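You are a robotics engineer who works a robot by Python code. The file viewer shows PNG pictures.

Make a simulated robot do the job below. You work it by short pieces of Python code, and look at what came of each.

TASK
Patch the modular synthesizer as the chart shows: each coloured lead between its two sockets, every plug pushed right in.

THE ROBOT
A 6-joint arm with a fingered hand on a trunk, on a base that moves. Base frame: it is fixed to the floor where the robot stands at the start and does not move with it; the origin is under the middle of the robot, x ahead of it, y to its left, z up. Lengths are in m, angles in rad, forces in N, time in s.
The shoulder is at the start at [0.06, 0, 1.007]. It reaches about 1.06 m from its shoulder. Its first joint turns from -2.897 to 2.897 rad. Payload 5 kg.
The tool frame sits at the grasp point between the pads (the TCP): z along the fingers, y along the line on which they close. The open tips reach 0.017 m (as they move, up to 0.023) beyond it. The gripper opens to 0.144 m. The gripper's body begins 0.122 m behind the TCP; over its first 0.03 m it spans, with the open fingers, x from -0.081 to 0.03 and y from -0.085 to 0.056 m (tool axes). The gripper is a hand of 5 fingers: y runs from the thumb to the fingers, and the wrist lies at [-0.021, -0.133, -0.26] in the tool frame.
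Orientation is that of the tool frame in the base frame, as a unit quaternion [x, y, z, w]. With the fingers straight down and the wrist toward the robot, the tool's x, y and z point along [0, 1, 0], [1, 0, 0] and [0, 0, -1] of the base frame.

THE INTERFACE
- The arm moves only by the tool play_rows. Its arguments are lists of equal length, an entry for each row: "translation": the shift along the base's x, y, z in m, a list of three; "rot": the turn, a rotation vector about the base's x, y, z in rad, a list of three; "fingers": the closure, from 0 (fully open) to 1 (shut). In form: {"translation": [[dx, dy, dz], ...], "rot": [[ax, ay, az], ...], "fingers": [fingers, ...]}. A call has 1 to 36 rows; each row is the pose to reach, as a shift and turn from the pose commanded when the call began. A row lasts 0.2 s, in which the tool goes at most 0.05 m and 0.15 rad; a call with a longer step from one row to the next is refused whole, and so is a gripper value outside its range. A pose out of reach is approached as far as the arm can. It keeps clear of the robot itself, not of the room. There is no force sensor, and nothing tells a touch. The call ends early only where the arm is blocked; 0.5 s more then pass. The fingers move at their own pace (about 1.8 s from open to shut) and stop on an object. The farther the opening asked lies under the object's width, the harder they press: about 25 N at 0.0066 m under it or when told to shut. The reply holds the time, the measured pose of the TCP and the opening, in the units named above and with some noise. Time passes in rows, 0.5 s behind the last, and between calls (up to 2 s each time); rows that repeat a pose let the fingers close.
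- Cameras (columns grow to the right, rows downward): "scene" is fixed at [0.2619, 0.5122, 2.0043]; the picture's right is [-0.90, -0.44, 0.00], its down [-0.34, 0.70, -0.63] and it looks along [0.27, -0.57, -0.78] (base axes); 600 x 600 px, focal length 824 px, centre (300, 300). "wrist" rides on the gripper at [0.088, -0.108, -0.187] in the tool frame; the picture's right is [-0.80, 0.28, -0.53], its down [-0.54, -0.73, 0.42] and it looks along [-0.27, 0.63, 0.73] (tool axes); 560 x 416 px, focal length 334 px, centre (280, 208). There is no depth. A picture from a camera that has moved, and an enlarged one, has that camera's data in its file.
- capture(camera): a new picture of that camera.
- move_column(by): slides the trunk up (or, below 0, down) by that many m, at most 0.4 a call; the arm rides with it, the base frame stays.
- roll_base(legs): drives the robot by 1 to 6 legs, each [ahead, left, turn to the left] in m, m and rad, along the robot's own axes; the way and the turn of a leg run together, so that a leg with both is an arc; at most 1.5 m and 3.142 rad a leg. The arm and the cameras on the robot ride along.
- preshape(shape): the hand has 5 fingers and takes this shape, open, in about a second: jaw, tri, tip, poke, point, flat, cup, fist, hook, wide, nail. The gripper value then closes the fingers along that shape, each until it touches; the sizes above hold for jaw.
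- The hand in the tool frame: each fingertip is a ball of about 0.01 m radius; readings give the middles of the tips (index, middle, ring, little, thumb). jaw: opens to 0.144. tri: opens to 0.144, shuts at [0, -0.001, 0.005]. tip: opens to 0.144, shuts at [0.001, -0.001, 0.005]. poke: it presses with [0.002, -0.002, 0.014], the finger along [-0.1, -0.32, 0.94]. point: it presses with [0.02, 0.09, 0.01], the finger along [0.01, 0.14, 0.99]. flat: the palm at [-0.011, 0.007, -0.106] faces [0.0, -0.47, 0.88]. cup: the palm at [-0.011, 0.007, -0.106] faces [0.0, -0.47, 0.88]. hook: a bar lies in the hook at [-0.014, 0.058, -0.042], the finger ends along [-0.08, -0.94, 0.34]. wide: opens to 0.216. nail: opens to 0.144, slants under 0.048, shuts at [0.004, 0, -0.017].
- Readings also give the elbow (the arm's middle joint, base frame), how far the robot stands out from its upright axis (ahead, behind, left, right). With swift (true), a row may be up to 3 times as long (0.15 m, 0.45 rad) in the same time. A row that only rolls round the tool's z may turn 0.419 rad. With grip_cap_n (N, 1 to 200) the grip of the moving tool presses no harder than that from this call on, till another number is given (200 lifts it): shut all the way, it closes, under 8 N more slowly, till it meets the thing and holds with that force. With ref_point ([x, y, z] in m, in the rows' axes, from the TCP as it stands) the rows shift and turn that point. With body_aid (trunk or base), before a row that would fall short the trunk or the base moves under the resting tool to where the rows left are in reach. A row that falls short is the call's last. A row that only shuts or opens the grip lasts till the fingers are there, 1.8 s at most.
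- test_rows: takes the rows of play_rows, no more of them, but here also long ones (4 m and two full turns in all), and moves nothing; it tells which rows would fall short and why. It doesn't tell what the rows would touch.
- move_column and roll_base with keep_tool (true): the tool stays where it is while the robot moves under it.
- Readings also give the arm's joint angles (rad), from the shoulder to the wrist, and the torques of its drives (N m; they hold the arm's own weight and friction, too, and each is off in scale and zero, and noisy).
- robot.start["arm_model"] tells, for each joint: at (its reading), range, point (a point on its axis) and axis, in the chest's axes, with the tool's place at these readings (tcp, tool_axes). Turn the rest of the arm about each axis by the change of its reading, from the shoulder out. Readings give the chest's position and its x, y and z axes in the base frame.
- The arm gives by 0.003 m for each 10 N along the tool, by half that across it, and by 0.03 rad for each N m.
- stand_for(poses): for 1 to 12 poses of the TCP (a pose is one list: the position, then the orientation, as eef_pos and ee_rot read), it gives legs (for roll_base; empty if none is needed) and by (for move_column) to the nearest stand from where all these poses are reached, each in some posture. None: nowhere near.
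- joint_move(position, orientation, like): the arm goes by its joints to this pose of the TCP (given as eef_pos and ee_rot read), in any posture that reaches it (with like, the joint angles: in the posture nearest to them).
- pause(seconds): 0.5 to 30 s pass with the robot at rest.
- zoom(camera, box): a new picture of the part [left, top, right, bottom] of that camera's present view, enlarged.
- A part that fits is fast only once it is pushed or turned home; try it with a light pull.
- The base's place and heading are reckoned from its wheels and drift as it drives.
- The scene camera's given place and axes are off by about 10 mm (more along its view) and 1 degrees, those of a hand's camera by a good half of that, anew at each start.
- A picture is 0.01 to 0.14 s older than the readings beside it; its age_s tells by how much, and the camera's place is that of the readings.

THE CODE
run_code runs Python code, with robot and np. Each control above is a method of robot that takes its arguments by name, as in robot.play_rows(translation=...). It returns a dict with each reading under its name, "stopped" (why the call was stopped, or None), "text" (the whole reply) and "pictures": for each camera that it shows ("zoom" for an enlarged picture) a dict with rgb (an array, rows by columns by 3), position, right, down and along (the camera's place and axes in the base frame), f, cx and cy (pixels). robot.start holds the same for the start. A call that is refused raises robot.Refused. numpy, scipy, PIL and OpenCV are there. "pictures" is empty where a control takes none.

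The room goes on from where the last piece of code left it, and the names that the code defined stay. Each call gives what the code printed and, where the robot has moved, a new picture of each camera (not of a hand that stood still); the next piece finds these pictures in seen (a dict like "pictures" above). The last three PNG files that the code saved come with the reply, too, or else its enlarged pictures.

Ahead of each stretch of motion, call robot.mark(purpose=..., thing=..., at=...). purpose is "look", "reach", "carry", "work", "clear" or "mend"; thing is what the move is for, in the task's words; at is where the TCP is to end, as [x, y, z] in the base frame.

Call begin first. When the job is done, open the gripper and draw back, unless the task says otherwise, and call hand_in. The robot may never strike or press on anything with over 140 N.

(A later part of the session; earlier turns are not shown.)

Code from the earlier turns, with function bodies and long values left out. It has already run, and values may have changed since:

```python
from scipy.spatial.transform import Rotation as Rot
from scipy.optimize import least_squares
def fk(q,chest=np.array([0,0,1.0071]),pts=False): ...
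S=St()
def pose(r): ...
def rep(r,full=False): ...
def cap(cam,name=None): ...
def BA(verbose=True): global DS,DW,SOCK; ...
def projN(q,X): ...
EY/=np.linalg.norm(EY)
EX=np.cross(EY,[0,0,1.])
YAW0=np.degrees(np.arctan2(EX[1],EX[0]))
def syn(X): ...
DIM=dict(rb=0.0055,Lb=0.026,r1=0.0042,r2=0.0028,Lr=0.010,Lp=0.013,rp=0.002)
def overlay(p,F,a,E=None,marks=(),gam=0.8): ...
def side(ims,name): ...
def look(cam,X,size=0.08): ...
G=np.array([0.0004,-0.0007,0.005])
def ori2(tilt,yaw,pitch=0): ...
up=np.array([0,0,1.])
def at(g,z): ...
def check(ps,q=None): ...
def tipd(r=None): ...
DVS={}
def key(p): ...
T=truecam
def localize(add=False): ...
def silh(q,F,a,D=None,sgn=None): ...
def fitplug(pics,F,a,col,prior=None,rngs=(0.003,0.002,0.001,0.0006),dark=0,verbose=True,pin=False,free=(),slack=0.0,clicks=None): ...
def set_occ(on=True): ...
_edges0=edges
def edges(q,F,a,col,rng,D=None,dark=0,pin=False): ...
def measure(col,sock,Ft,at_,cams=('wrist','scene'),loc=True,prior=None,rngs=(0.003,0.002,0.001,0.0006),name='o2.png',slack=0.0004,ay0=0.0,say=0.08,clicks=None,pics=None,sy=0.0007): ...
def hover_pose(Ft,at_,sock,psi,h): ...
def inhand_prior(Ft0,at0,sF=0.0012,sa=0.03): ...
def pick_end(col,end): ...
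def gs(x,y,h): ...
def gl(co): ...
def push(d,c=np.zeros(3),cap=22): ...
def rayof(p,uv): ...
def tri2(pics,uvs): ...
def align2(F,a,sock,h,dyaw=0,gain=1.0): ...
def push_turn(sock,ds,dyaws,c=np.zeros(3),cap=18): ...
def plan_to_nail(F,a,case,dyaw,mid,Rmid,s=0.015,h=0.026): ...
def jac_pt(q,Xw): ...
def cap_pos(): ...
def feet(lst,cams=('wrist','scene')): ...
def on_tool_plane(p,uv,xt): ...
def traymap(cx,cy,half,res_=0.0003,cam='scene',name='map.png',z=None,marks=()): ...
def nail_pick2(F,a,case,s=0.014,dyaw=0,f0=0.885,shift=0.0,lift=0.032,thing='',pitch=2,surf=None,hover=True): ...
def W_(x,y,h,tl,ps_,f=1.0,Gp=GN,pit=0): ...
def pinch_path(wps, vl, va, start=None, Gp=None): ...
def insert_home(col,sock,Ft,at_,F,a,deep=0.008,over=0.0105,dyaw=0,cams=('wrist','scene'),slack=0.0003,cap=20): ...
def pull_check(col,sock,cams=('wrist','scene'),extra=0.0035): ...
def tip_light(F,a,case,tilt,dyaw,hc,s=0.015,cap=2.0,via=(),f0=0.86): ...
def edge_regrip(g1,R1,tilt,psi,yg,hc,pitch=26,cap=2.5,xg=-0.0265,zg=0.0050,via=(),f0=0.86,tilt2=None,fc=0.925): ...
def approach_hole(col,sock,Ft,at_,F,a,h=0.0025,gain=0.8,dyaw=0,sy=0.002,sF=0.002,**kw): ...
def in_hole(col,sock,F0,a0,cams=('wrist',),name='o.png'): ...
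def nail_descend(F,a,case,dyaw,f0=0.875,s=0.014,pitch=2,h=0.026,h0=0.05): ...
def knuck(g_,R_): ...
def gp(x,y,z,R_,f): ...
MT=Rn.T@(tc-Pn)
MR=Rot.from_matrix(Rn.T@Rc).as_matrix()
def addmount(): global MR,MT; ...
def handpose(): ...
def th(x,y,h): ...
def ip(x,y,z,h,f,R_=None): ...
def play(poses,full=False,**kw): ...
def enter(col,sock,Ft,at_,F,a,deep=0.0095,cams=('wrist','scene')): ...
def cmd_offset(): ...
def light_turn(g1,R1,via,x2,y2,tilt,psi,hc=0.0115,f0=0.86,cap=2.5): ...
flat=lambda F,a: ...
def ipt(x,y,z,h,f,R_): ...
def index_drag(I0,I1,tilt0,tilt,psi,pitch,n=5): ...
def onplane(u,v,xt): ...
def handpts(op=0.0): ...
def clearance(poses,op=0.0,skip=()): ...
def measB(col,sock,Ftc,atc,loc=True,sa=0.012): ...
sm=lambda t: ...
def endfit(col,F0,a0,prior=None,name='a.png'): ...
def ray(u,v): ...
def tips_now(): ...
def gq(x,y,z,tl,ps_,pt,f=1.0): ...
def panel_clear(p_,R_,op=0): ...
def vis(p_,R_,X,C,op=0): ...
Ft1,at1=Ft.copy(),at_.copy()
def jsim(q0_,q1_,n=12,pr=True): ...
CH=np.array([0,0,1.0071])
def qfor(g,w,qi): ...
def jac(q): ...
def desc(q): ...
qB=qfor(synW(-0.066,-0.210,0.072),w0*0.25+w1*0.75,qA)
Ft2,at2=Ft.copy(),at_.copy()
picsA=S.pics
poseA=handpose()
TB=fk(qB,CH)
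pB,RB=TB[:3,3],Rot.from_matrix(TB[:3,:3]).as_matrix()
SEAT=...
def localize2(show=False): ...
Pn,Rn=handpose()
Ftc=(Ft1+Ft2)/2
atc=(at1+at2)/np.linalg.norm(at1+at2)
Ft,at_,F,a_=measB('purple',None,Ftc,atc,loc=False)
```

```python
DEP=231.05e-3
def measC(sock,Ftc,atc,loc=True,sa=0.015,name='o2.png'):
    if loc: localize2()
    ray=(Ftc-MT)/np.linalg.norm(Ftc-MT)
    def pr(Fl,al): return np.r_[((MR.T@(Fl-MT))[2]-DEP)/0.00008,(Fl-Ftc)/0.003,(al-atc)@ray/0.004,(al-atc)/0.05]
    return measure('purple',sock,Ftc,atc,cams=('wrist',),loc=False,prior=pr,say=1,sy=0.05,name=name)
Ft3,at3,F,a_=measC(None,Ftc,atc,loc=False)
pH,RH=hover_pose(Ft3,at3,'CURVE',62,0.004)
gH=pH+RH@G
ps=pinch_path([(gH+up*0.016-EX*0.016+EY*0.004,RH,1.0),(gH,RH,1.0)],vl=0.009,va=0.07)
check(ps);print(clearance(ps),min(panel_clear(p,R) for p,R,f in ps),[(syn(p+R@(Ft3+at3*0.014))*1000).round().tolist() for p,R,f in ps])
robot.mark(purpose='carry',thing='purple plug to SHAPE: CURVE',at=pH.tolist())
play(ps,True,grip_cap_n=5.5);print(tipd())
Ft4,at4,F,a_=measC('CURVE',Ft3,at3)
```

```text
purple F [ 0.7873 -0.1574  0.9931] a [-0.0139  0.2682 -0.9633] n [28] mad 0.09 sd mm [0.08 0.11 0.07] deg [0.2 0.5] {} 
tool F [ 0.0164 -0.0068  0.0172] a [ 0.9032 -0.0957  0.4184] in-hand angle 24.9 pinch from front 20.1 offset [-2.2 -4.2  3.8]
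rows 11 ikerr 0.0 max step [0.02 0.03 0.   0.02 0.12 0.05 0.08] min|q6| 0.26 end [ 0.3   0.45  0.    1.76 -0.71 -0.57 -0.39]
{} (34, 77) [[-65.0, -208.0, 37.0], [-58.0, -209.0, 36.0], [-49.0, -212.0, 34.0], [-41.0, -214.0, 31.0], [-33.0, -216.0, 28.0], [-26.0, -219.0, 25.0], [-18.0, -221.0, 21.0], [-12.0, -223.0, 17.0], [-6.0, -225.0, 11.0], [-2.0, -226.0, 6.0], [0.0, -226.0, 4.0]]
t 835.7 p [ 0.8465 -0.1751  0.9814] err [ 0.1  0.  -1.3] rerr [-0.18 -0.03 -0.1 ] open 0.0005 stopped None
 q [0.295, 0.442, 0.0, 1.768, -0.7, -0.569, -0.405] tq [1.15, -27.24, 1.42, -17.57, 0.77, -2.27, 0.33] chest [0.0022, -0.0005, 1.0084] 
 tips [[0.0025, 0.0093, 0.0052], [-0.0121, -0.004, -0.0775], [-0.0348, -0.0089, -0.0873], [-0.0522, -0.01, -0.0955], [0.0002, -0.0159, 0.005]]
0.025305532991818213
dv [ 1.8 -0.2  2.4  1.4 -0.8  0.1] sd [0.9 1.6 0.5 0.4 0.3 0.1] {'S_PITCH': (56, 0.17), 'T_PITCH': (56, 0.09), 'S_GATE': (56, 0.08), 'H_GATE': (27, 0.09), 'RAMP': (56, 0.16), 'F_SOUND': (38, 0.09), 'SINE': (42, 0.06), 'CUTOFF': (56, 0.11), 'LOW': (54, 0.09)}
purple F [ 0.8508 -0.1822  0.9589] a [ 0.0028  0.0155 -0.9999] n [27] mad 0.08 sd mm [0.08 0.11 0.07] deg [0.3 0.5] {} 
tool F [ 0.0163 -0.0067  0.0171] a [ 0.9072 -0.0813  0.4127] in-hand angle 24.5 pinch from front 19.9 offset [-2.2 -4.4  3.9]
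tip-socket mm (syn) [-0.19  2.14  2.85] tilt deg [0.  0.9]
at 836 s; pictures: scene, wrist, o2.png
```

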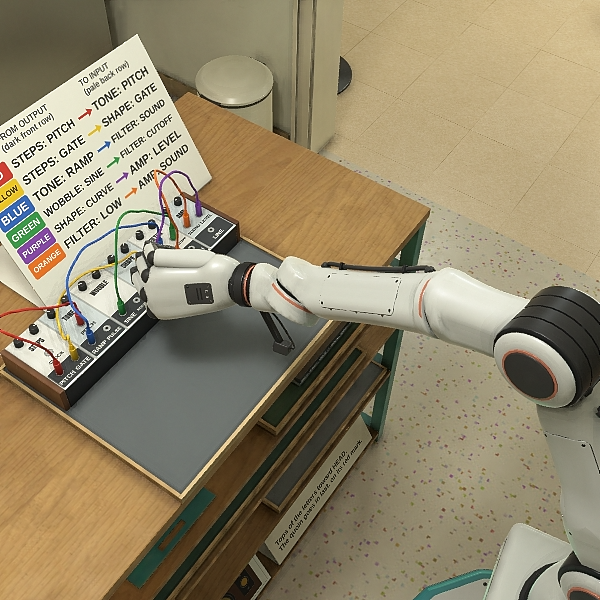

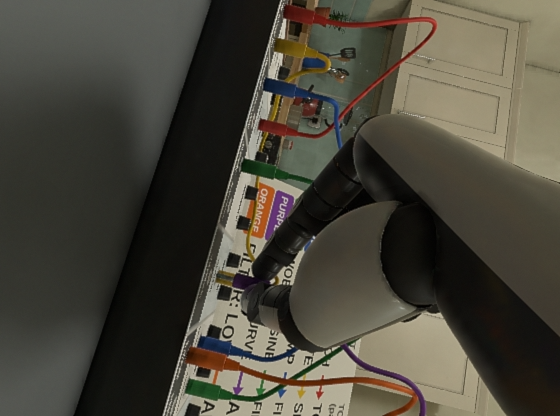

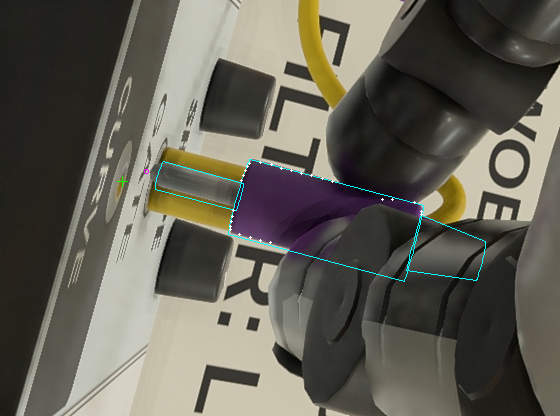

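```python
P_,R_=align2(F,a_,'CURVE',0.0012,0,0.7)
robot.mark(purpose='work',thing='purple plug into SHAPE: CURVE',at=(P_-up*0.012).tolist())
play([(P_+up*0.001,R_,1.0),(P_,R_,1.0)],True)
Ft5,at5,F,a_=measC('CURVE',Ft4,at4)
I=overlay(look('wrist',SOCK['CURVE']+up*0.002,0.022),None,None,None,[],gam=0.7);I.save('z.png')
```

```text
t 836.5 p [ 0.8459 -0.1773  0.9804] err [-0.5 -0.4 -0.6] rerr [-0.14  0.11  0.06] open 0.0005 stopped None
 q [0.297, 0.443, 0.0, 1.766, -0.709, -0.562, -0.412] tq [1.24, -26.31, 1.55, -18.01, 0.68, -2.3, 0.37] chest [0.0022, -0.0005, 1.0084] 
 tips [[0.0025, 0.0093, 0.0052], [-0.0121, -0.004, -0.0775], [-0.0348, -0.0089, -0.0873], [-0.0522, -0.01, -0.0955], [0.0002, -0.0159, 0.005]]
dv [-0.1  0.1  1.9  0.8 -0.6 -1.2] sd [0.9 1.6 0.6 0.4 0.3 0.1] {'T_PITCH': (56, 0.18), 'S_GATE': (56, 0.07), 'H_GATE': (33, 0.17), 'RAMP': (56, 0.12), 'F_SOUND': (37, 0.09), 'SINE': (42, 0.06), 'CUTOFF': (56, 0.12), 'LOW': (54, 0.09)}
purple F [ 0.8503 -0.1848  0.9582] a [-0.0019  0.0007 -1.    ] n [28] mad 0.1 sd mm [0.08 0.11 0.07] deg [0.3 0.5] {} 
tool F [ 0.0163 -0.0067  0.0171] a [ 0.9066 -0.0836  0.4136] in-hand angle 24.5 pinch from front 20.0 offset [-2.2 -4.4  3.9]
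tip-socket mm (syn) [-0.31 -0.78  2.05] tilt deg [-0.1  0. ]
at 837 s; pictures: scene, wrist, o2.png, z.png
```

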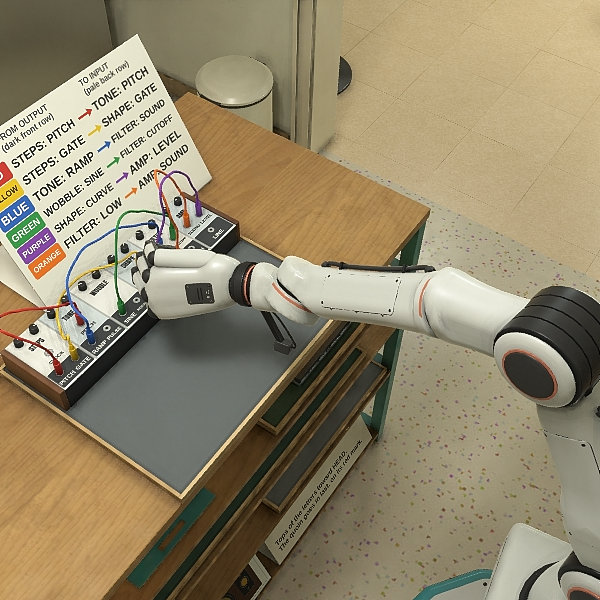

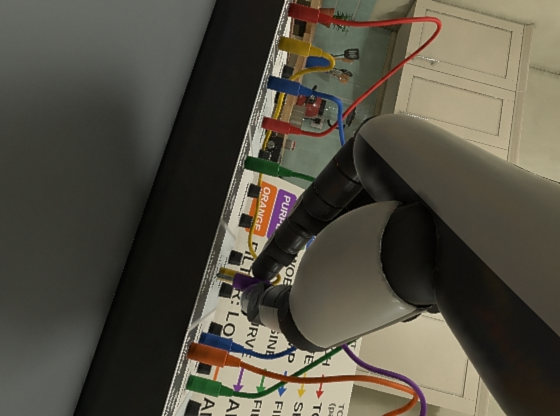

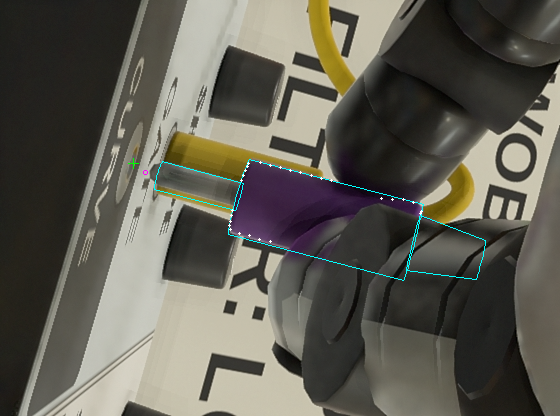

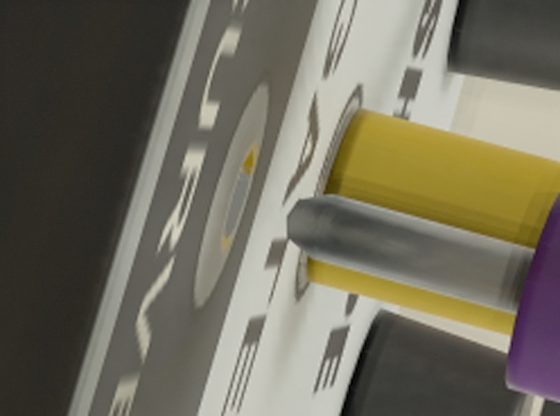

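```python
tip=F+a_*DIM['Lp'];e=SOCK['CURVE']-tip;h=-e[2];c=at(e,0)*0.8;p0=S.p.copy()
ds=[0.0005,h-0.0005,h+0.001,h+0.003]
play([(p0+c-up*d,S.R,1.0) for d in ds],True)
Ft6,at6,F,a_=measC('CURVE',Ft5,at5)
I=overlay(look('wrist',SOCK['CURVE']+up*0.002,0.022),None,None,None,[],gam=0.7);I.save('z.png')
```

```text
t 837.8 p [ 0.8472 -0.1754  0.9766] err [0.5 0.9 0.7] rerr [-0.13 -0.06 -0.05] open 0.0005 stopped None
 q [0.293, 0.449, 0.0, 1.768, -0.688, -0.569, -0.429] tq [1.42, -24.25, 1.44, -16.23, 0.58, -1.61, 0.49] chest [0.0019, -0.0005, 1.0085] 
 tips [[0.0027, 0.0088, 0.0074], [-0.0121, -0.004, -0.0775], [-0.0348, -0.0089, -0.0873], [-0.0522, -0.01, -0.0955], [-0.0012, -0.0154, 0.005]]
dv [ 1.9 -1.2  1.9  0.5 -0.1  0.5] sd [0.9 2.1 0.5 0.5 0.3 0.1] {'S_PITCH': (56, 0.2), 'T_PITCH': (56, 0.13), 'S_GATE': (56, 0.08), 'H_GATE': (21, 0.13), 'RAMP': (56, 0.17), 'F_SOUND': (38, 0.1), 'SINE': (42, 0.09), 'CUTOFF': (56, 0.12), 'LOW': (55, 0.09)}
purple F [ 0.8507 -0.1837  0.9552] a [-0.0031 -0.0209 -0.9998] n [28] mad 0.18 sd mm [0.08 0.12 0.07] deg [0.3 0.5] {} 
tool F [ 0.0155 -0.0069  0.017 ] a [ 0.9011 -0.1029  0.4213] in-hand angle 25.1 pinch from front 19.3 offset [-2.3 -4.2  3.8]
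tip-socket mm (syn) [ 0.02  0.09 -0.85] tilt deg [ 0.  -1.2]
at 838 s; pictures: scene, wrist, o2.png, z.png
```

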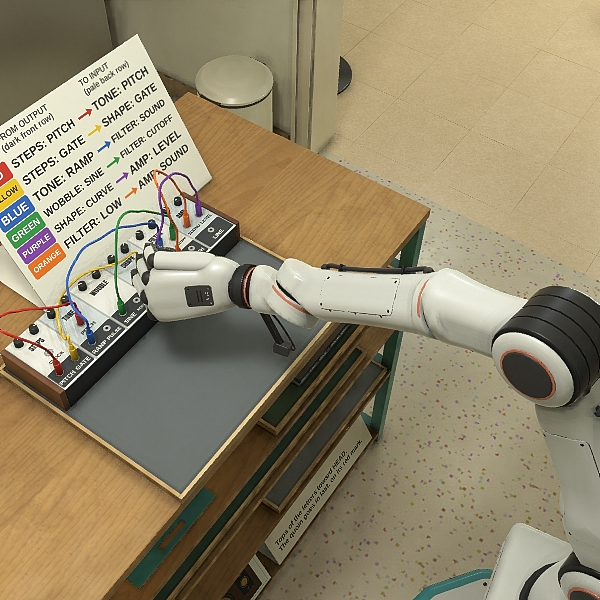

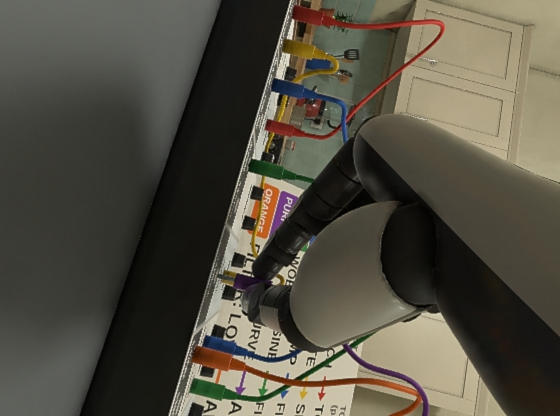

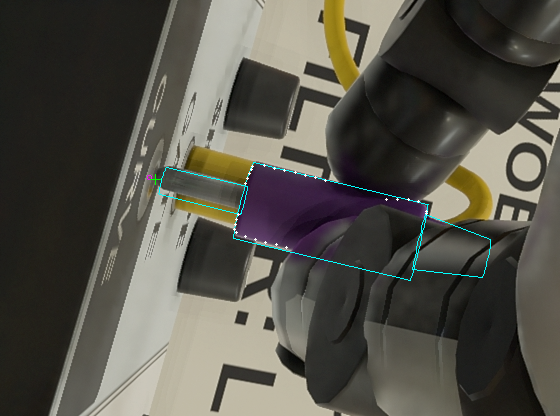

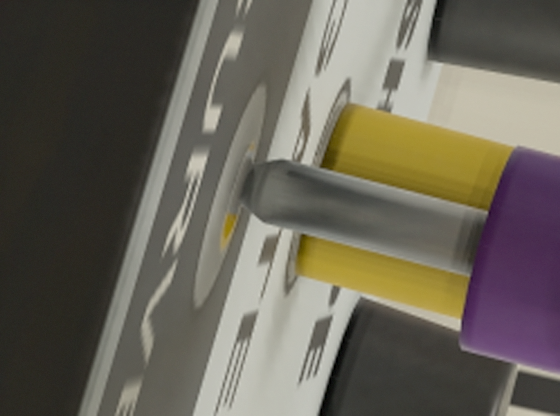

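```python
X=SOCK['CURVE']
sc=look('scene',X+up*0.03,0.14)
I1=overlay(sc,F,a_,None,[X],gam=0.6)
ims=[look('wrist',X+up*0.001,0.016) for _ in range(6)]
avg=np.mean([i['rgb'].astype(float) for i in ims],0)
from PIL import Image
lo,hi=np.percentile(avg,1),np.percentile(avg,85)
Z=np.clip((avg-lo)/(hi-lo),0,1)*255
I2=Image.fromarray(Z.astype(np.uint8)).resize((1120,832),Image.BICUBIC)
I1.save('o.png');I2.save('z.png')
q=T(ims[0]);print(projN(q,X)*2,projN(q,X+EX*0.0025)*2,projN(q,X+up*0.001)*2,projN(q,F+a_*0.014)*2,(syn(q['position'])-syn(X))*1000)
```

```text
[516.7011 403.9603] [531.3757 402.1129] [560.0006 415.3276] [481.1499 390.513 ] [-245.8155   11.8962   30.1541]
at 838 s; pictures: o.png, z.png
```

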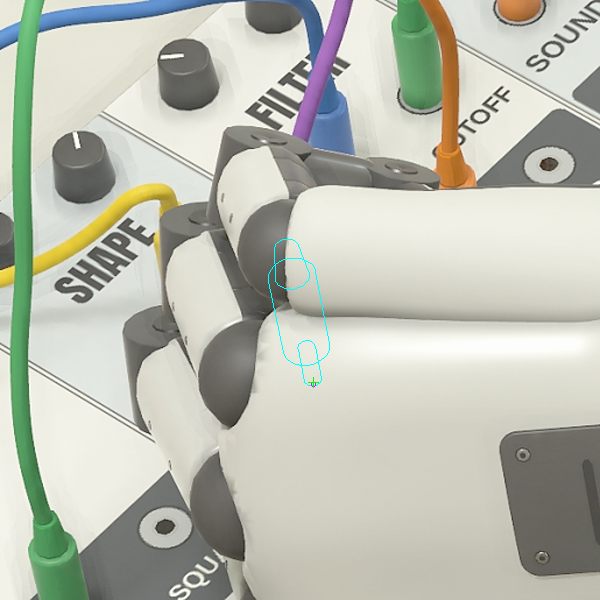

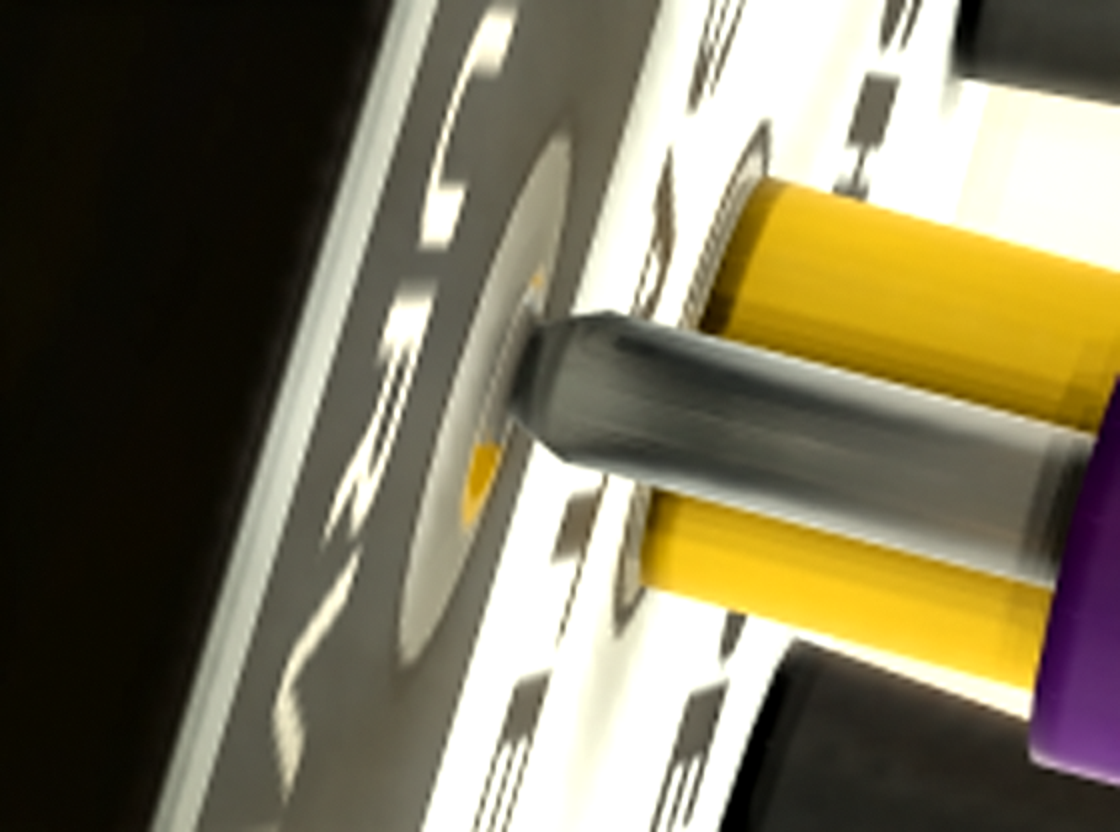

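```python
def widths(F_,a_x,col,occ,size=0.04):
    set_occ(occ);out=[]
    for _ in range(3):
        p=look('wrist',F_-a_x*0.002,size);q=T(p)
        E=edges(q,F_,a_x,col,0.0006) ;E2=_edges0(q,F_,a_x,col,0.0008,None,0,True)
        P,N,K=silh(q,F_,a_x);uv=projN(q,P)
        def off(idx,EE): 
            v=[(c-uv[i])@n/sc for i,c,n,sc in EE if i in idx];return np.median(v) if v else np.nan
        ip=np.where(K==2)[0];it=np.where(K==3)[0]
        out.append([off(range(0,5),E)+off(range(21,26),E),off(ip[:6],E2)+off(ip[6:],E2),off(it,E2),off(np.where(K==1)[0],E)])
    set_occ(False);return (np.nanmean(out,0)*1000).round(3)
print('held',widths(F,a_,'purple',True))
for k in ('SINE','LOW','RAMP','S_GATE','T_PITCH','CUTOFF'):
    print(k,widths(SOCK[k]-up*0.0005,-up,SEAT[k],True))
# same at the earlier station pictures
for p in picsA:
    Fw=poseA[0]+poseA[1]@Ft2;aw=poseA[1]@at2;q=T(p)
    E2=_edges0(q,Fw,aw,'purple',0.0008,None,0,True);P,N,K=silh(q,Fw,aw);uv=projN(q,P)
    print(p['cam'],[(int(i),round((c-uv[i])@n/sc*1000,2)) for i,c,n,sc in E2 if K[i]>=1 or i<5 or 21<=i<26])
```

```text
held [-0.302 -0.462  0.62   0.074]
code309:11: RuntimeWarning: Mean of empty slice
  set_occ(False);return (np.nanmean(out,0)*1000).round(3)
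SINE [-0.137    nan    nan    nan]
LOW [-0.097    nan    nan  0.151]
RAMP [-0.2      nan    nan -0.249]
S_GATE [-0.071    nan    nan  0.027]
T_PITCH [-0.122 -0.131    nan -0.006]
CUTOFF [-0.104 -0.657    nan -0.184]
wrist [(0, np.float64(-0.02)), (1, np.float64(-0.03)), (2, np.float64(-0.09)), (3, np.float64(-0.11)), (4, np.float64(-0.04)), (21, np.float64(-0.34)), (22, np.float64(-0.33)), (23, np.float64(-0.46)), (24, np.float64(-0.33)), (25, np.float64(-0.42)), (46, np.float64(0.0)), (47, np.float64(-0.05)), (56, np.float64(-0.05)), (57, np.float64(-0.07)), (58, np.float64(-0.07)), (59, np.float64(-0.05)), (60, np.float64(-0.04)), (61, np.float64(-0.03)), (62, np.float64(-0.36)), (63, np.float64(-0.39)), (64, np.float64(-0.41)), (65, np.float64(-0.4)), (68, np.float64(-0.3)), (69, np.float64(-0.22)), (70, np.float64(-0.22))]
scene [(0, np.float64(-0.39)), (1, np.float64(-0.41)), (2, np.float64(-0.29)), (3, np.float64(-0.33)), (4, np.float64(-0.32)), (21, np.float64(-0.23)), (22, np.float64(-0.16)), (23, np.float64(-0.14)), (24, np.float64(-0.19)), (25, np.float64(-0.12)), (46, np.float64(0.32)), (47, np.float64(0.3)), (56, np.float64(-0.23)), (57, np.float64(-0.27)), (58, np.float64(-0.22)), (59, np.float64(-0.22)), (60, np.float64(-0.22)), (61, np.float64(-0.19)), (62, np.float64(-0.27)), (63, np.float64(-0.29)), (64, np.float64(-0.26)), (65, np.float64(-0.3)), (66, np.float64(-0.31)), (67, np.float64(-0.29)), (68, np.float64(-0.08)), (69, np.float64(-0.01)), (70, np.float64(-0.06))]
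at 838 s; pictures: 3250_zoom.png, 3252_zoom.png, 3254_zoom.png
```

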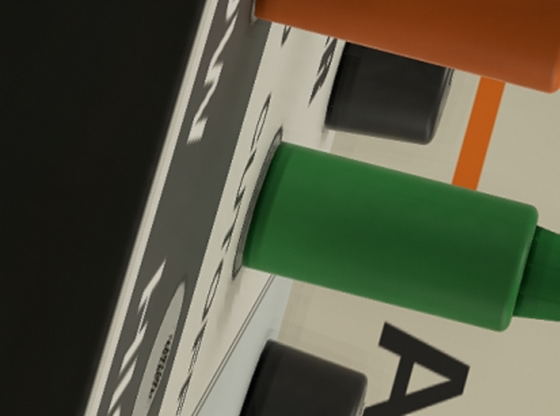

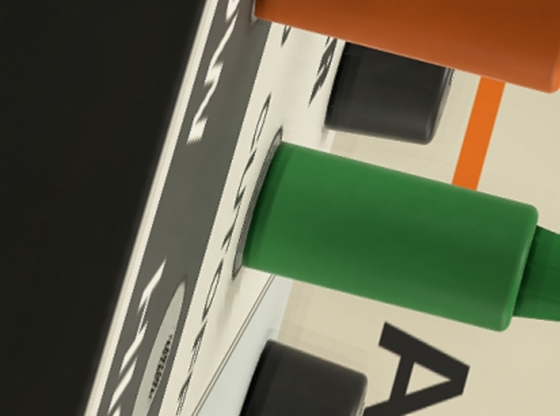

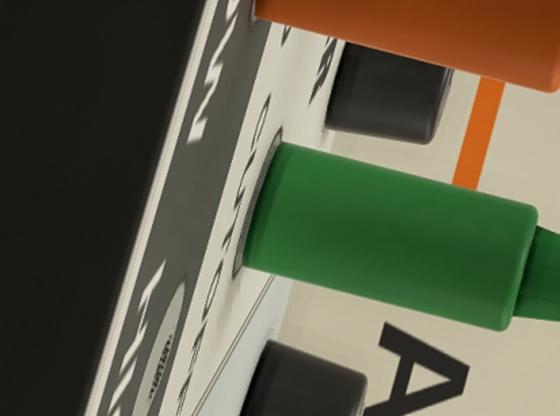

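```python
p0=S.p.copy();c=-EX*0.0020-EY*0.0005
robot.mark(purpose='mend',thing='purple plug into SHAPE: CURVE',at=(p0+c).tolist())
play([(p0+up*0.0025,S.R,1.0),(p0+up*0.004+c*0.3,S.R,1.0),(p0+up*0.004+c,S.R,1.0),(p0+up*0.003+c,S.R,1.0),(p0+up*0.0015+c,S.R,1.0),(p0+c-up*0.0003,S.R,1.0)],True)
DEP=232.8e-3
Ft7,at7,F,a_=measC('CURVE',Ft6,at6)
I=overlay(look('wrist',SOCK['CURVE']+up*0.002,0.022),None,None,None,[],gam=0.7);I.save('z.png')
```

```text
t 839.3 p [ 0.8451 -0.1755  0.9758] err [0.5 1.  0.2] rerr [-0.1   0.03 -0.07] open 0.0 stopped None
 q [0.295, 0.447, 0.0, 1.777, -0.682, -0.572, -0.433] tq [1.01, -26.01, 1.74, -17.02, 0.73, -2.13, 0.36] chest [0.0021, -0.0005, 1.0084] 
 tips [[0.0014, 0.0105, 0.0074], [-0.0121, -0.004, -0.0775], [-0.0348, -0.0089, -0.0873], [-0.0522, -0.01, -0.0955], [-0.0008, -0.0157, 0.0038]]
dv [1.8 0.3 2.6 0.8 0.2 0.3] sd [0.9 1.6 0.5 0.4 0.3 0.1] {'S_PITCH': (55, 0.19), 'T_PITCH': (56, 0.13), 'S_GATE': (56, 0.09), 'H_GATE': (17, 0.13), 'RAMP': (56, 0.15), 'F_SOUND': (36, 0.12), 'SINE': (42, 0.08), 'CUTOFF': (56, 0.09), 'LOW': (55, 0.1)}
purple F [ 0.8504 -0.1841  0.9528] a [-0.007  -0.0244 -0.9997] n [28] mad 0.16 sd mm [0.08 0.12 0.06] deg [0.3 0.6] {} 
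tool F [ 0.0154 -0.0061  0.0186] a [ 0.8997 -0.1077  0.4231] in-hand angle 25.2 pinch from front 19.8 offset [-2.8 -3.3  5.2]
tip-socket mm (syn) [-0.34 -0.37 -3.34] tilt deg [-0.2 -1.4]
at 839 s; pictures: scene, wrist, o2.png, z.png
```

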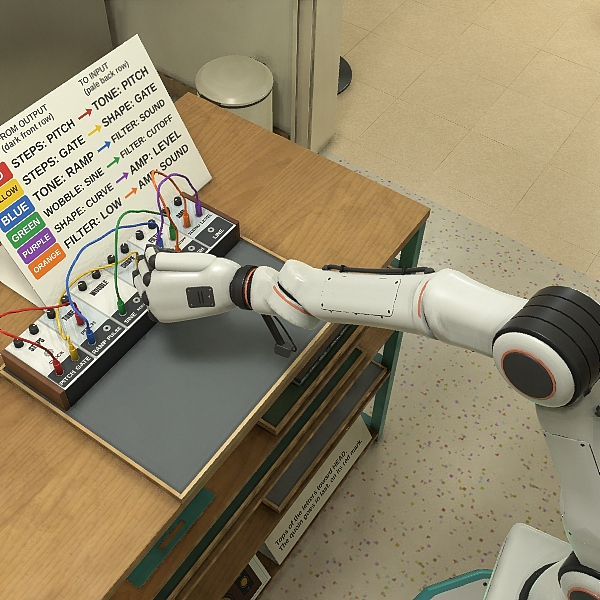

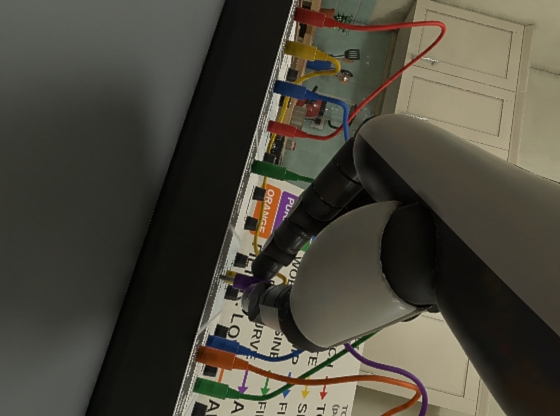

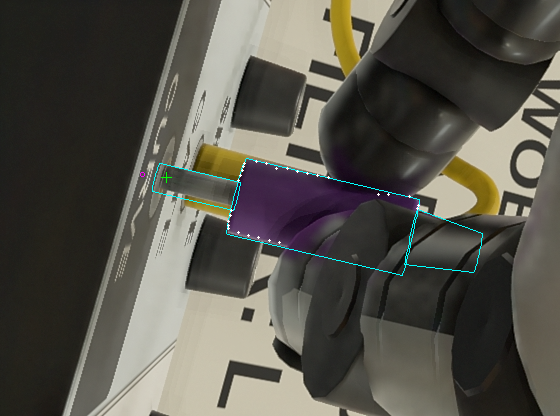

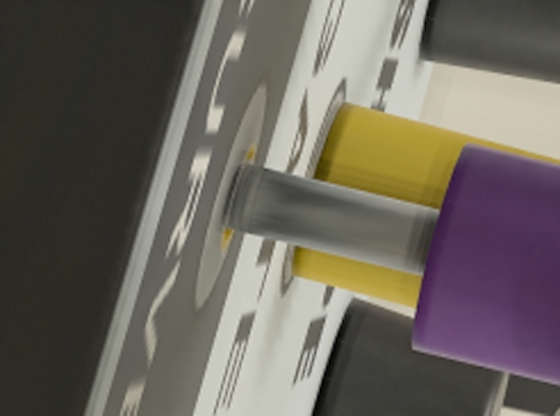

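```python
p0=S.p.copy();c=-EY*0.0005
robot.mark(purpose='work',thing='purple plug into SHAPE: CURVE',at=(p0+c-up*0.007).tolist())
play([(p0+c*min(1,d/0.003)-up*d,S.R,1.0) for d in (0.0015,0.0033,0.0052,0.007)],True)
Ft8,at8,F,a_=measC('CURVE',Ft7,at7)
I=overlay(look('wrist',SOCK['CURVE']+up*0.002,0.022),None,None,None,[],gam=0.7);I.save('z.png');print(tipd())
```

```text
t 840.6 p [ 0.8455 -0.177   0.9684] err [ 0.9 -0.  -0.2] rerr [-0.14  0.11  0.06] open 0.0038 stopped None
 q [0.297, 0.457, 0.0, 1.778, -0.663, -0.583, -0.45] tq [1.42, -25.3, 1.33, -15.59, 0.64, -1.85, 0.52] chest [0.002, -0.0005, 1.0084] 
 tips [[0.002, 0.0095, 0.0059], [-0.0119, -0.0043, -0.0792], [-0.0363, -0.007, -0.0894], [-0.0517, -0.0094, -0.0972], [-0.0007, -0.015, 0.0038]]
dv [ 1.7  0.   3.3  0.6 -1.1 -0.1] sd [0.9 1.6 0.5 0.4 0.3 0.1] {'S_PITCH': (55, 0.19), 'T_PITCH': (56, 0.15), 'S_GATE': (56, 0.1), 'H_GATE': (19, 0.13), 'RAMP': (56, 0.19), 'F_SOUND': (35, 0.08), 'SINE': (42, 0.11), 'CUTOFF': (56, 0.1), 'LOW': (55, 0.1)}
purple F [ 0.8505 -0.1843  0.9482] a [-0.0018 -0.0022 -1.    ] n [27] mad 0.17 sd mm [0.08 0.11 0.07] deg [0.3 0.4] {} 
tool F [ 0.014  -0.0055  0.0176] a [ 0.906  -0.0858  0.4144] in-hand angle 24.6 pinch from front 18.0 offset [-2.7 -3.3  5.1]
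tip-socket mm (syn) [-0.11 -0.29 -7.9 ] tilt deg [-0.1 -0.1]
0.024737623167960177
at 841 s; pictures: scene, wrist, o2.png, z.png
```

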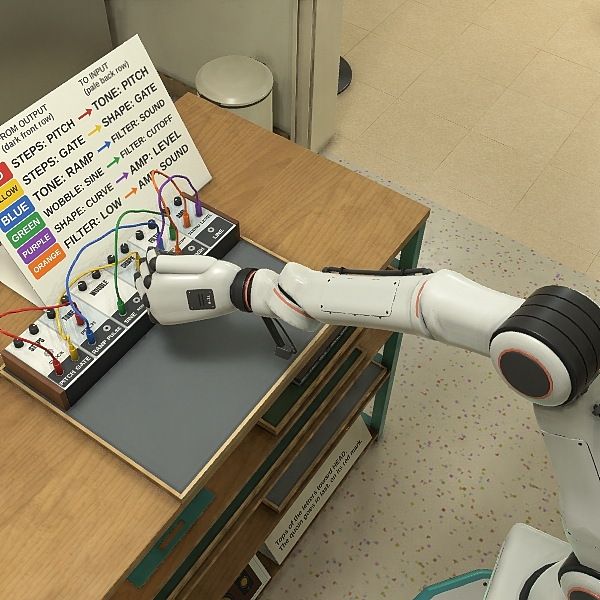

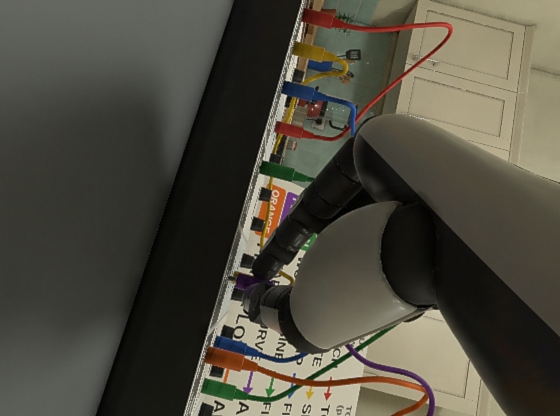

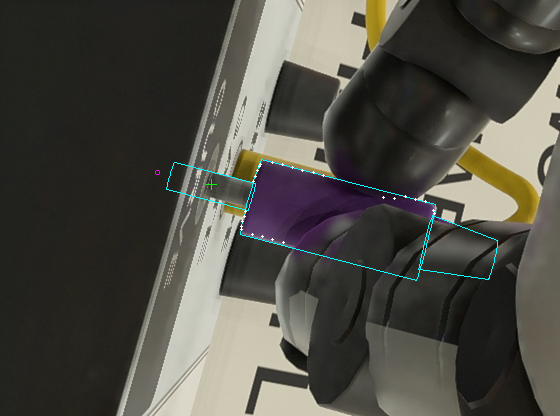

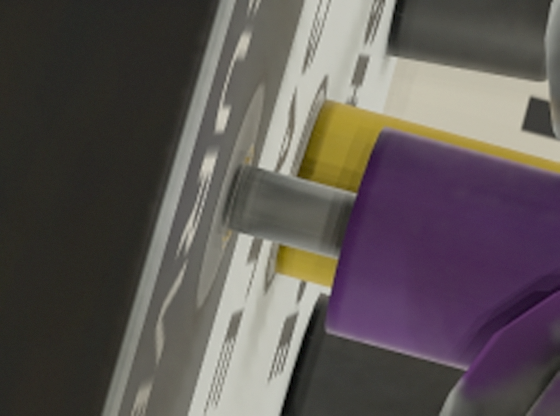

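```python
Pn,Rn=handpose();m=Pn+Rn@G;gc=S.p+S.R@G
print('actual-commanded pinch',((syn(m)-syn(gc))*1000).round(2),'pinch-axis',((syn(m)-syn(X))*1000).round(1))
face=F[2]-X[2]
Rg=ori2(41,YAW0+63,0)
gT=X+up*(face+0.0195)-at(m-gc,0)*0.7+Rg[:,1]*0.0008
ps=[(S.p.copy(),S.R.copy(),0.89)]
ps+=pinch_path([(gT,Rg,0.89)],vl=0.003,va=0.075,start=(S.p,S.R,0.89))
check(ps);print(clearance(ps,op=4),min(panel_clear(p,R,4) for p,R,f in ps),(syn(gT)-syn(X))*1000)
robot.mark(purpose='reach',thing='purple plug standing in SHAPE: CURVE',at=ps[-1][0].tolist())
play(ps,True);print(tipd())
def in_hole2(F0,a0,name='o.png'):
    localize2();set_occ();Pn,Rn=handpose();m=Pn+Rn@G
    pics=[look('wrist',X+up*0.014,0.055)]
    ray=at(X-pics[0]['position'],0);ray/=np.linalg.norm(ray)
    def pr(F,a):
        t=(X[2]-0.001-F[2])/a[2]
        return np.r_[(F+a*t-X)[:2]/0.0002,a@ray/0.02]
    F,a,E=fitplug(pics,F0,a0,'purple',prior=pr,rngs=(0.003,0.002,0.001,0.0006),verbose=False);set_occ(False)
    d=(F-m)@a;off=F-a*d-m
    print('depth',round((X[2]-(F+a*DIM['Lp'])[2])*1000,1),'gap',round((F-X)[2]*1000,2),'tilt',np.degrees([a@EX,a@EY]).round(1),'pinch-axis',((syn(m)-syn(X))*1000).round(1),'offset tool',(Rn.T@off*1000).round(1),'from front',round(d*1000,1),'n',[len(e) for e in E])
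    side([overlay(i,F,a,e_,[X],gam=0.6) for i,e_ in zip(pics,E)],name)
    return F,a,F-a*d
F,a_,cp=in_hole2(F,a_)
```

```text
actual-commanded pinch [-0.19  1.74 -0.  ] pinch-axis [-3.6  5.4 24. ]
rows 9 ikerr 0.0 max step [0.01 0.03 0.   0.08 0.28 0.07 0.31] min|q6| 0.47 end [ 0.33  0.56  0.    1.36 -2.06 -0.67  1.16]
{} (18, 62) [ 0.4972 -0.5057 25.601 ]
t 843.6 p [ 0.8486 -0.1811  0.9714] err [-0.5  1.3 -0.3] rerr [ 0.12 -0.05  0.12] open 0.0159 stopped None
 q [0.332, 0.553, 0.0, 1.372, -2.053, -0.668, 1.148] tq [1.15, -29.36, 1.49, -18.34, 1.09, 1.54, 0.33] chest [0.0024, -0.0007, 1.0084] 
 tips [[0.001, 0.0185, 0.0061], [-0.0122, -0.0066, -0.0675], [-0.0345, -0.0111, -0.0795], [-0.0518, -0.0109, -0.0884], [-0.0003, -0.0187, 0.0039]]
0.037287665520919916
dv [ 0.9 -1.1  1.5  0.3 -1.1  0.4] sd [0.9 2.1 0.6 0.6 0.3 0.1] {'S_PITCH': (48, 0.18), 'T_PITCH': (56, 0.11), 'S_GATE': (56, 0.11), 'RAMP': (56, 0.1), 'F_SOUND': (37, 0.09), 'SINE': (47, 0.15), 'CUTOFF': (56, 0.11), 'LOW': (56, 0.13)}
depth 8.0 gap 5.97 tilt [0.  0.5] pinch-axis [-0.2  1.5 25. ] offset tool [-0.8 -1.6  0.7] from front 19.0 n [36]
at 844 s; pictures: scene, wrist, o.png
```

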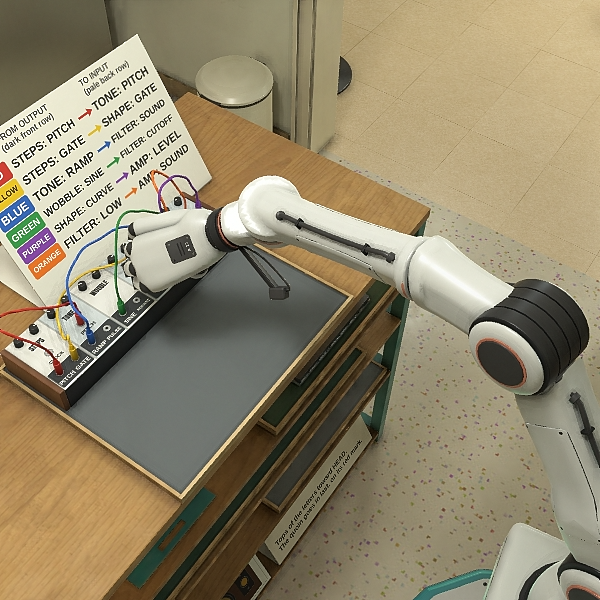

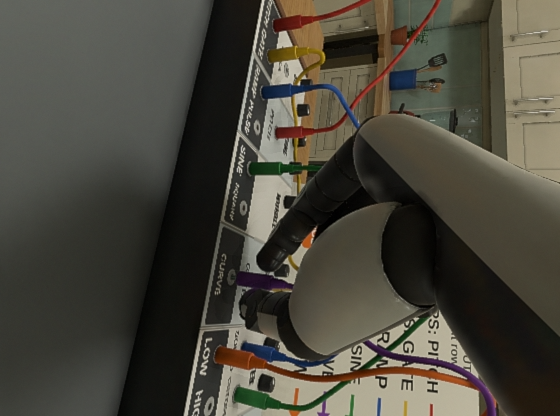

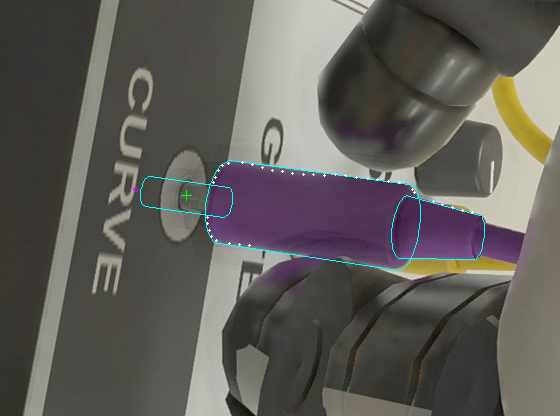

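```python
Pn,Rn=handpose();m=Pn+Rn@G
fdir=at(Rn[:,2],0);fdir/=np.linalg.norm(fdir)
sh=(cp-m)*0.85+fdir*0.0005+up*0.0008
p1=S.p+sh
robot.mark(purpose='reach',thing='purple plug standing in SHAPE: CURVE',at=p1.tolist())
play([(p1,S.R,0.90),(p1,S.R,0.93),(p1,S.R,1.0)],True,grip_cap_n=14);print(tipd())
F,a_,cp=in_hole2(F,a_)
```

```text
t 845.0 p [ 0.85   -0.1821  0.9716] err [ 0.6  2.2 -0.9] rerr [ 0.15 -0.17  0.27] open 0.0094 stopped None
 q [0.335, 0.557, 0.0, 1.367, -2.049, -0.67, 1.145] tq [1.61, -30.01, 1.42, -18.22, 0.95, 1.61, 0.26] chest [0.0024, -0.0006, 1.0084] 
 tips [[0.0021, 0.0122, 0.0045], [-0.0118, -0.0051, -0.0762], [-0.0349, -0.0094, -0.0869], [-0.0507, -0.0102, -0.0952], [0.0005, -0.0146, 0.0027]]
0.02690799137802746
dv [ 1.2 -2.1  1.8 -0.  -1.5  0.4] sd [0.9 2.1 0.6 0.6 0.3 0.1] {'S_PITCH': (48, 0.18), 'T_PITCH': (54, 0.13), 'S_GATE': (56, 0.09), 'H_GATE': (9, 0.45), 'RAMP': (56, 0.11), 'F_SOUND': (37, 0.08), 'SINE': (46, 0.14), 'CUTOFF': (56, 0.12), 'LOW': (56, 0.11)}
depth 8.3 gap 5.72 tilt [-0.1  1.5] pinch-axis [ 1.  -0.1 25.5] offset tool [ 0.4 -1.1 -0.3] from front 19.8 n [38]
at 845 s; pictures: scene, wrist, o.png
```

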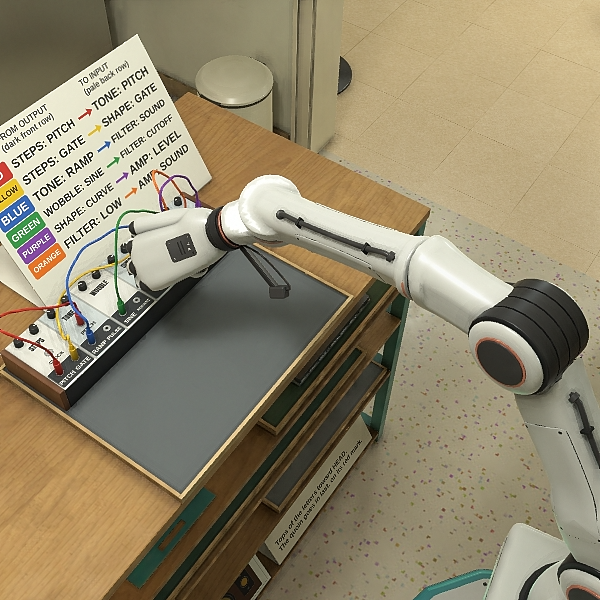

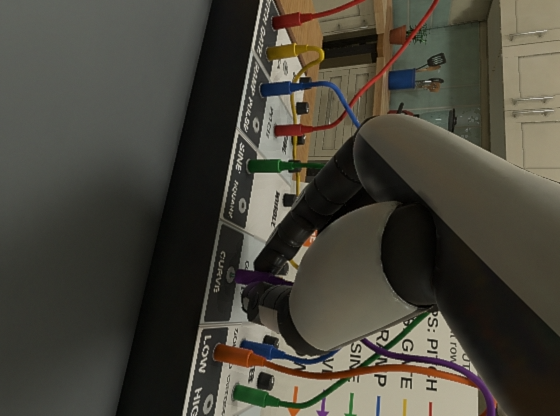

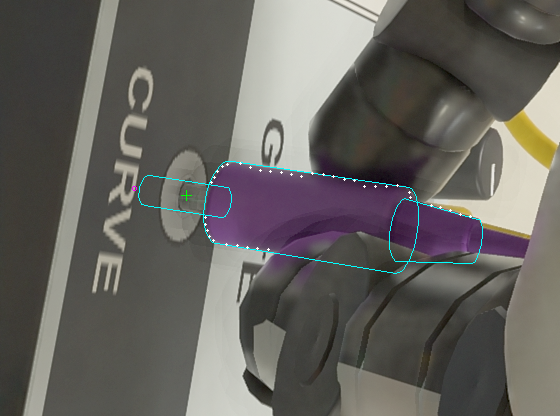

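```python
robot.mark(purpose='work',thing='purple plug into SHAPE: CURVE',at=(S.p-up*0.0075).tolist())
push(0.0165,c=fdir*0.0004+EY*0.0002,cap=19);print(tipd())
F,a_,cp=in_hole2(X+up*0.0,-up)
I=overlay(look('wrist',X+up*0.002,0.022),None,None,None,[],gam=0.6);I.save('z.png')
```

```text
t 846.5 p [ 0.8509 -0.1827  0.9639] err [1.2 1.6 7.9] rerr [-0.04 -0.69 -0.02] open 0.0084 stopped None
 q [0.333, 0.564, 0.0, 1.382, -2.014, -0.648, 1.093] tq [2.51, -20.64, 1.55, -10.94, 0.17, 0.7, 0.46] chest [0.0015, -0.0003, 1.0086] 
 tips [[0.0021, 0.0122, 0.0045], [-0.0118, -0.0022, -0.0835], [-0.0363, -0.0069, -0.0928], [-0.0522, -0.0078, -0.1001], [-0.001, -0.0136, 0.0024]]
0.0260702896033013
dv [ 1.2 -0.   2.4  0.7 -0.   0.5] sd [0.8 1.7 0.6 0.4 0.3 0.1] {'S_PITCH': (48, 0.19), 'T_PITCH': (54, 0.13), 'S_GATE': (56, 0.09), 'RAMP': (56, 0.16), 'F_SOUND': (36, 0.08), 'SINE': (45, 0.15), 'CUTOFF': (56, 0.11), 'LOW': (56, 0.11)}
depth 14.6 gap -0.57 tilt [ 0.  -0.1] pinch-axis [ 1.5  0.4 17.3] offset tool [ 0.8 -1.1 -0.8] from front 17.9 n [36]
at 846 s; pictures: scene, wrist, o.png, z.png
```

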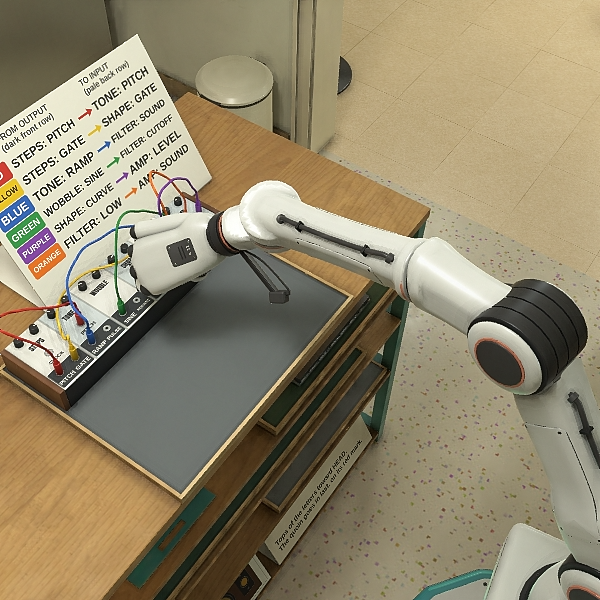

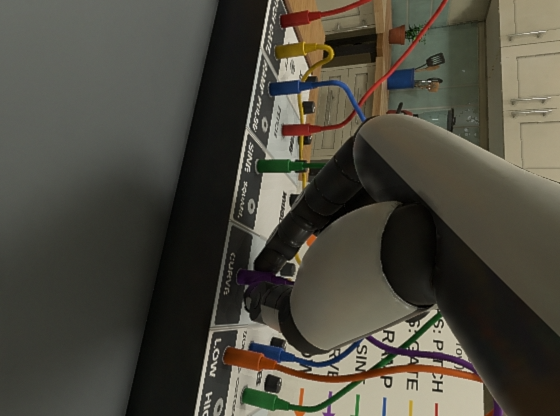

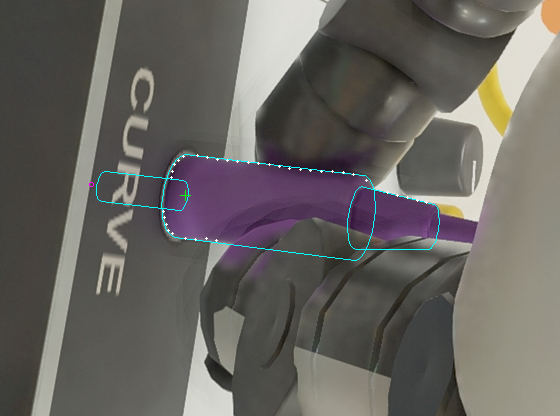

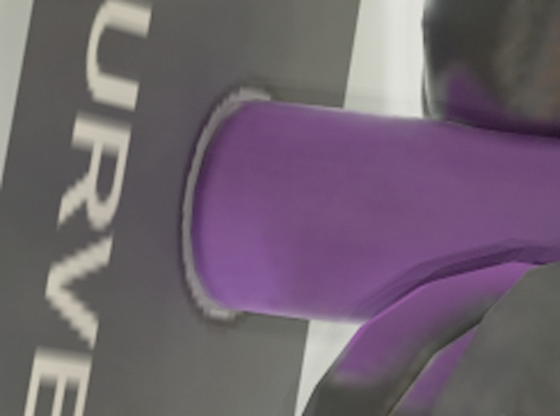

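```python
ez=pose(S.last)[0][2]-S.p[2];D=max(ez,0)+0.0022;p0=S.p.copy()
robot.mark(purpose='work',thing='light pull on purple plug in SHAPE: CURVE',at=(p0+up*D).tolist())
play([(p0+up*D*k_,S.R,1.0) for k_ in (0.33,0.66,0.9,1.0)],True,grip_cap_n=15)
F,a_,cp=in_hole2(X-up*0.0004,-up)
I=overlay(look('wrist',X+up*0.002,0.022),None,None,None,[],gam=0.6);I.save('z.png')
```

```text
t 847.5 p [ 0.8498 -0.1831  0.9657] err [ 0.1  1.2 -0.4] rerr [ 0.05 -0.14  0.24] open 0.0083 stopped None
 q [0.335, 0.564, 0.0, 1.374, -2.035, -0.661, 1.122] tq [1.91, -29.1, 1.42, -17.86, 0.78, 1.58, 0.32] chest [0.0023, -0.0005, 1.0083] 
 tips [[0.0021, 0.0122, 0.0045], [-0.0118, -0.0022, -0.0835], [-0.0363, -0.0069, -0.0928], [-0.0522, -0.0078, -0.1001], [0.0002, -0.014, 0.0038]]
dv [-0.2 -1.6  1.7 -0.7 -0.  -0.6] sd [0.8 2.6 0.7 0.7 0.2 0.1] {'S_PITCH': (48, 0.19), 'T_PITCH': (56, 0.12), 'S_GATE': (56, 0.09), 'RAMP': (56, 0.15), 'F_SOUND': (36, 0.08), 'SINE': (46, 0.15), 'CUTOFF': (56, 0.12), 'LOW': (56, 0.1)}
depth 14.6 gap -0.64 tilt [0.1 0.3] pinch-axis [ 1.5  0.1 18.6] offset tool [ 0.9 -1.  -0.8] from front 19.2 n [38]
at 847 s; pictures: scene, wrist, o.png, z.png
```

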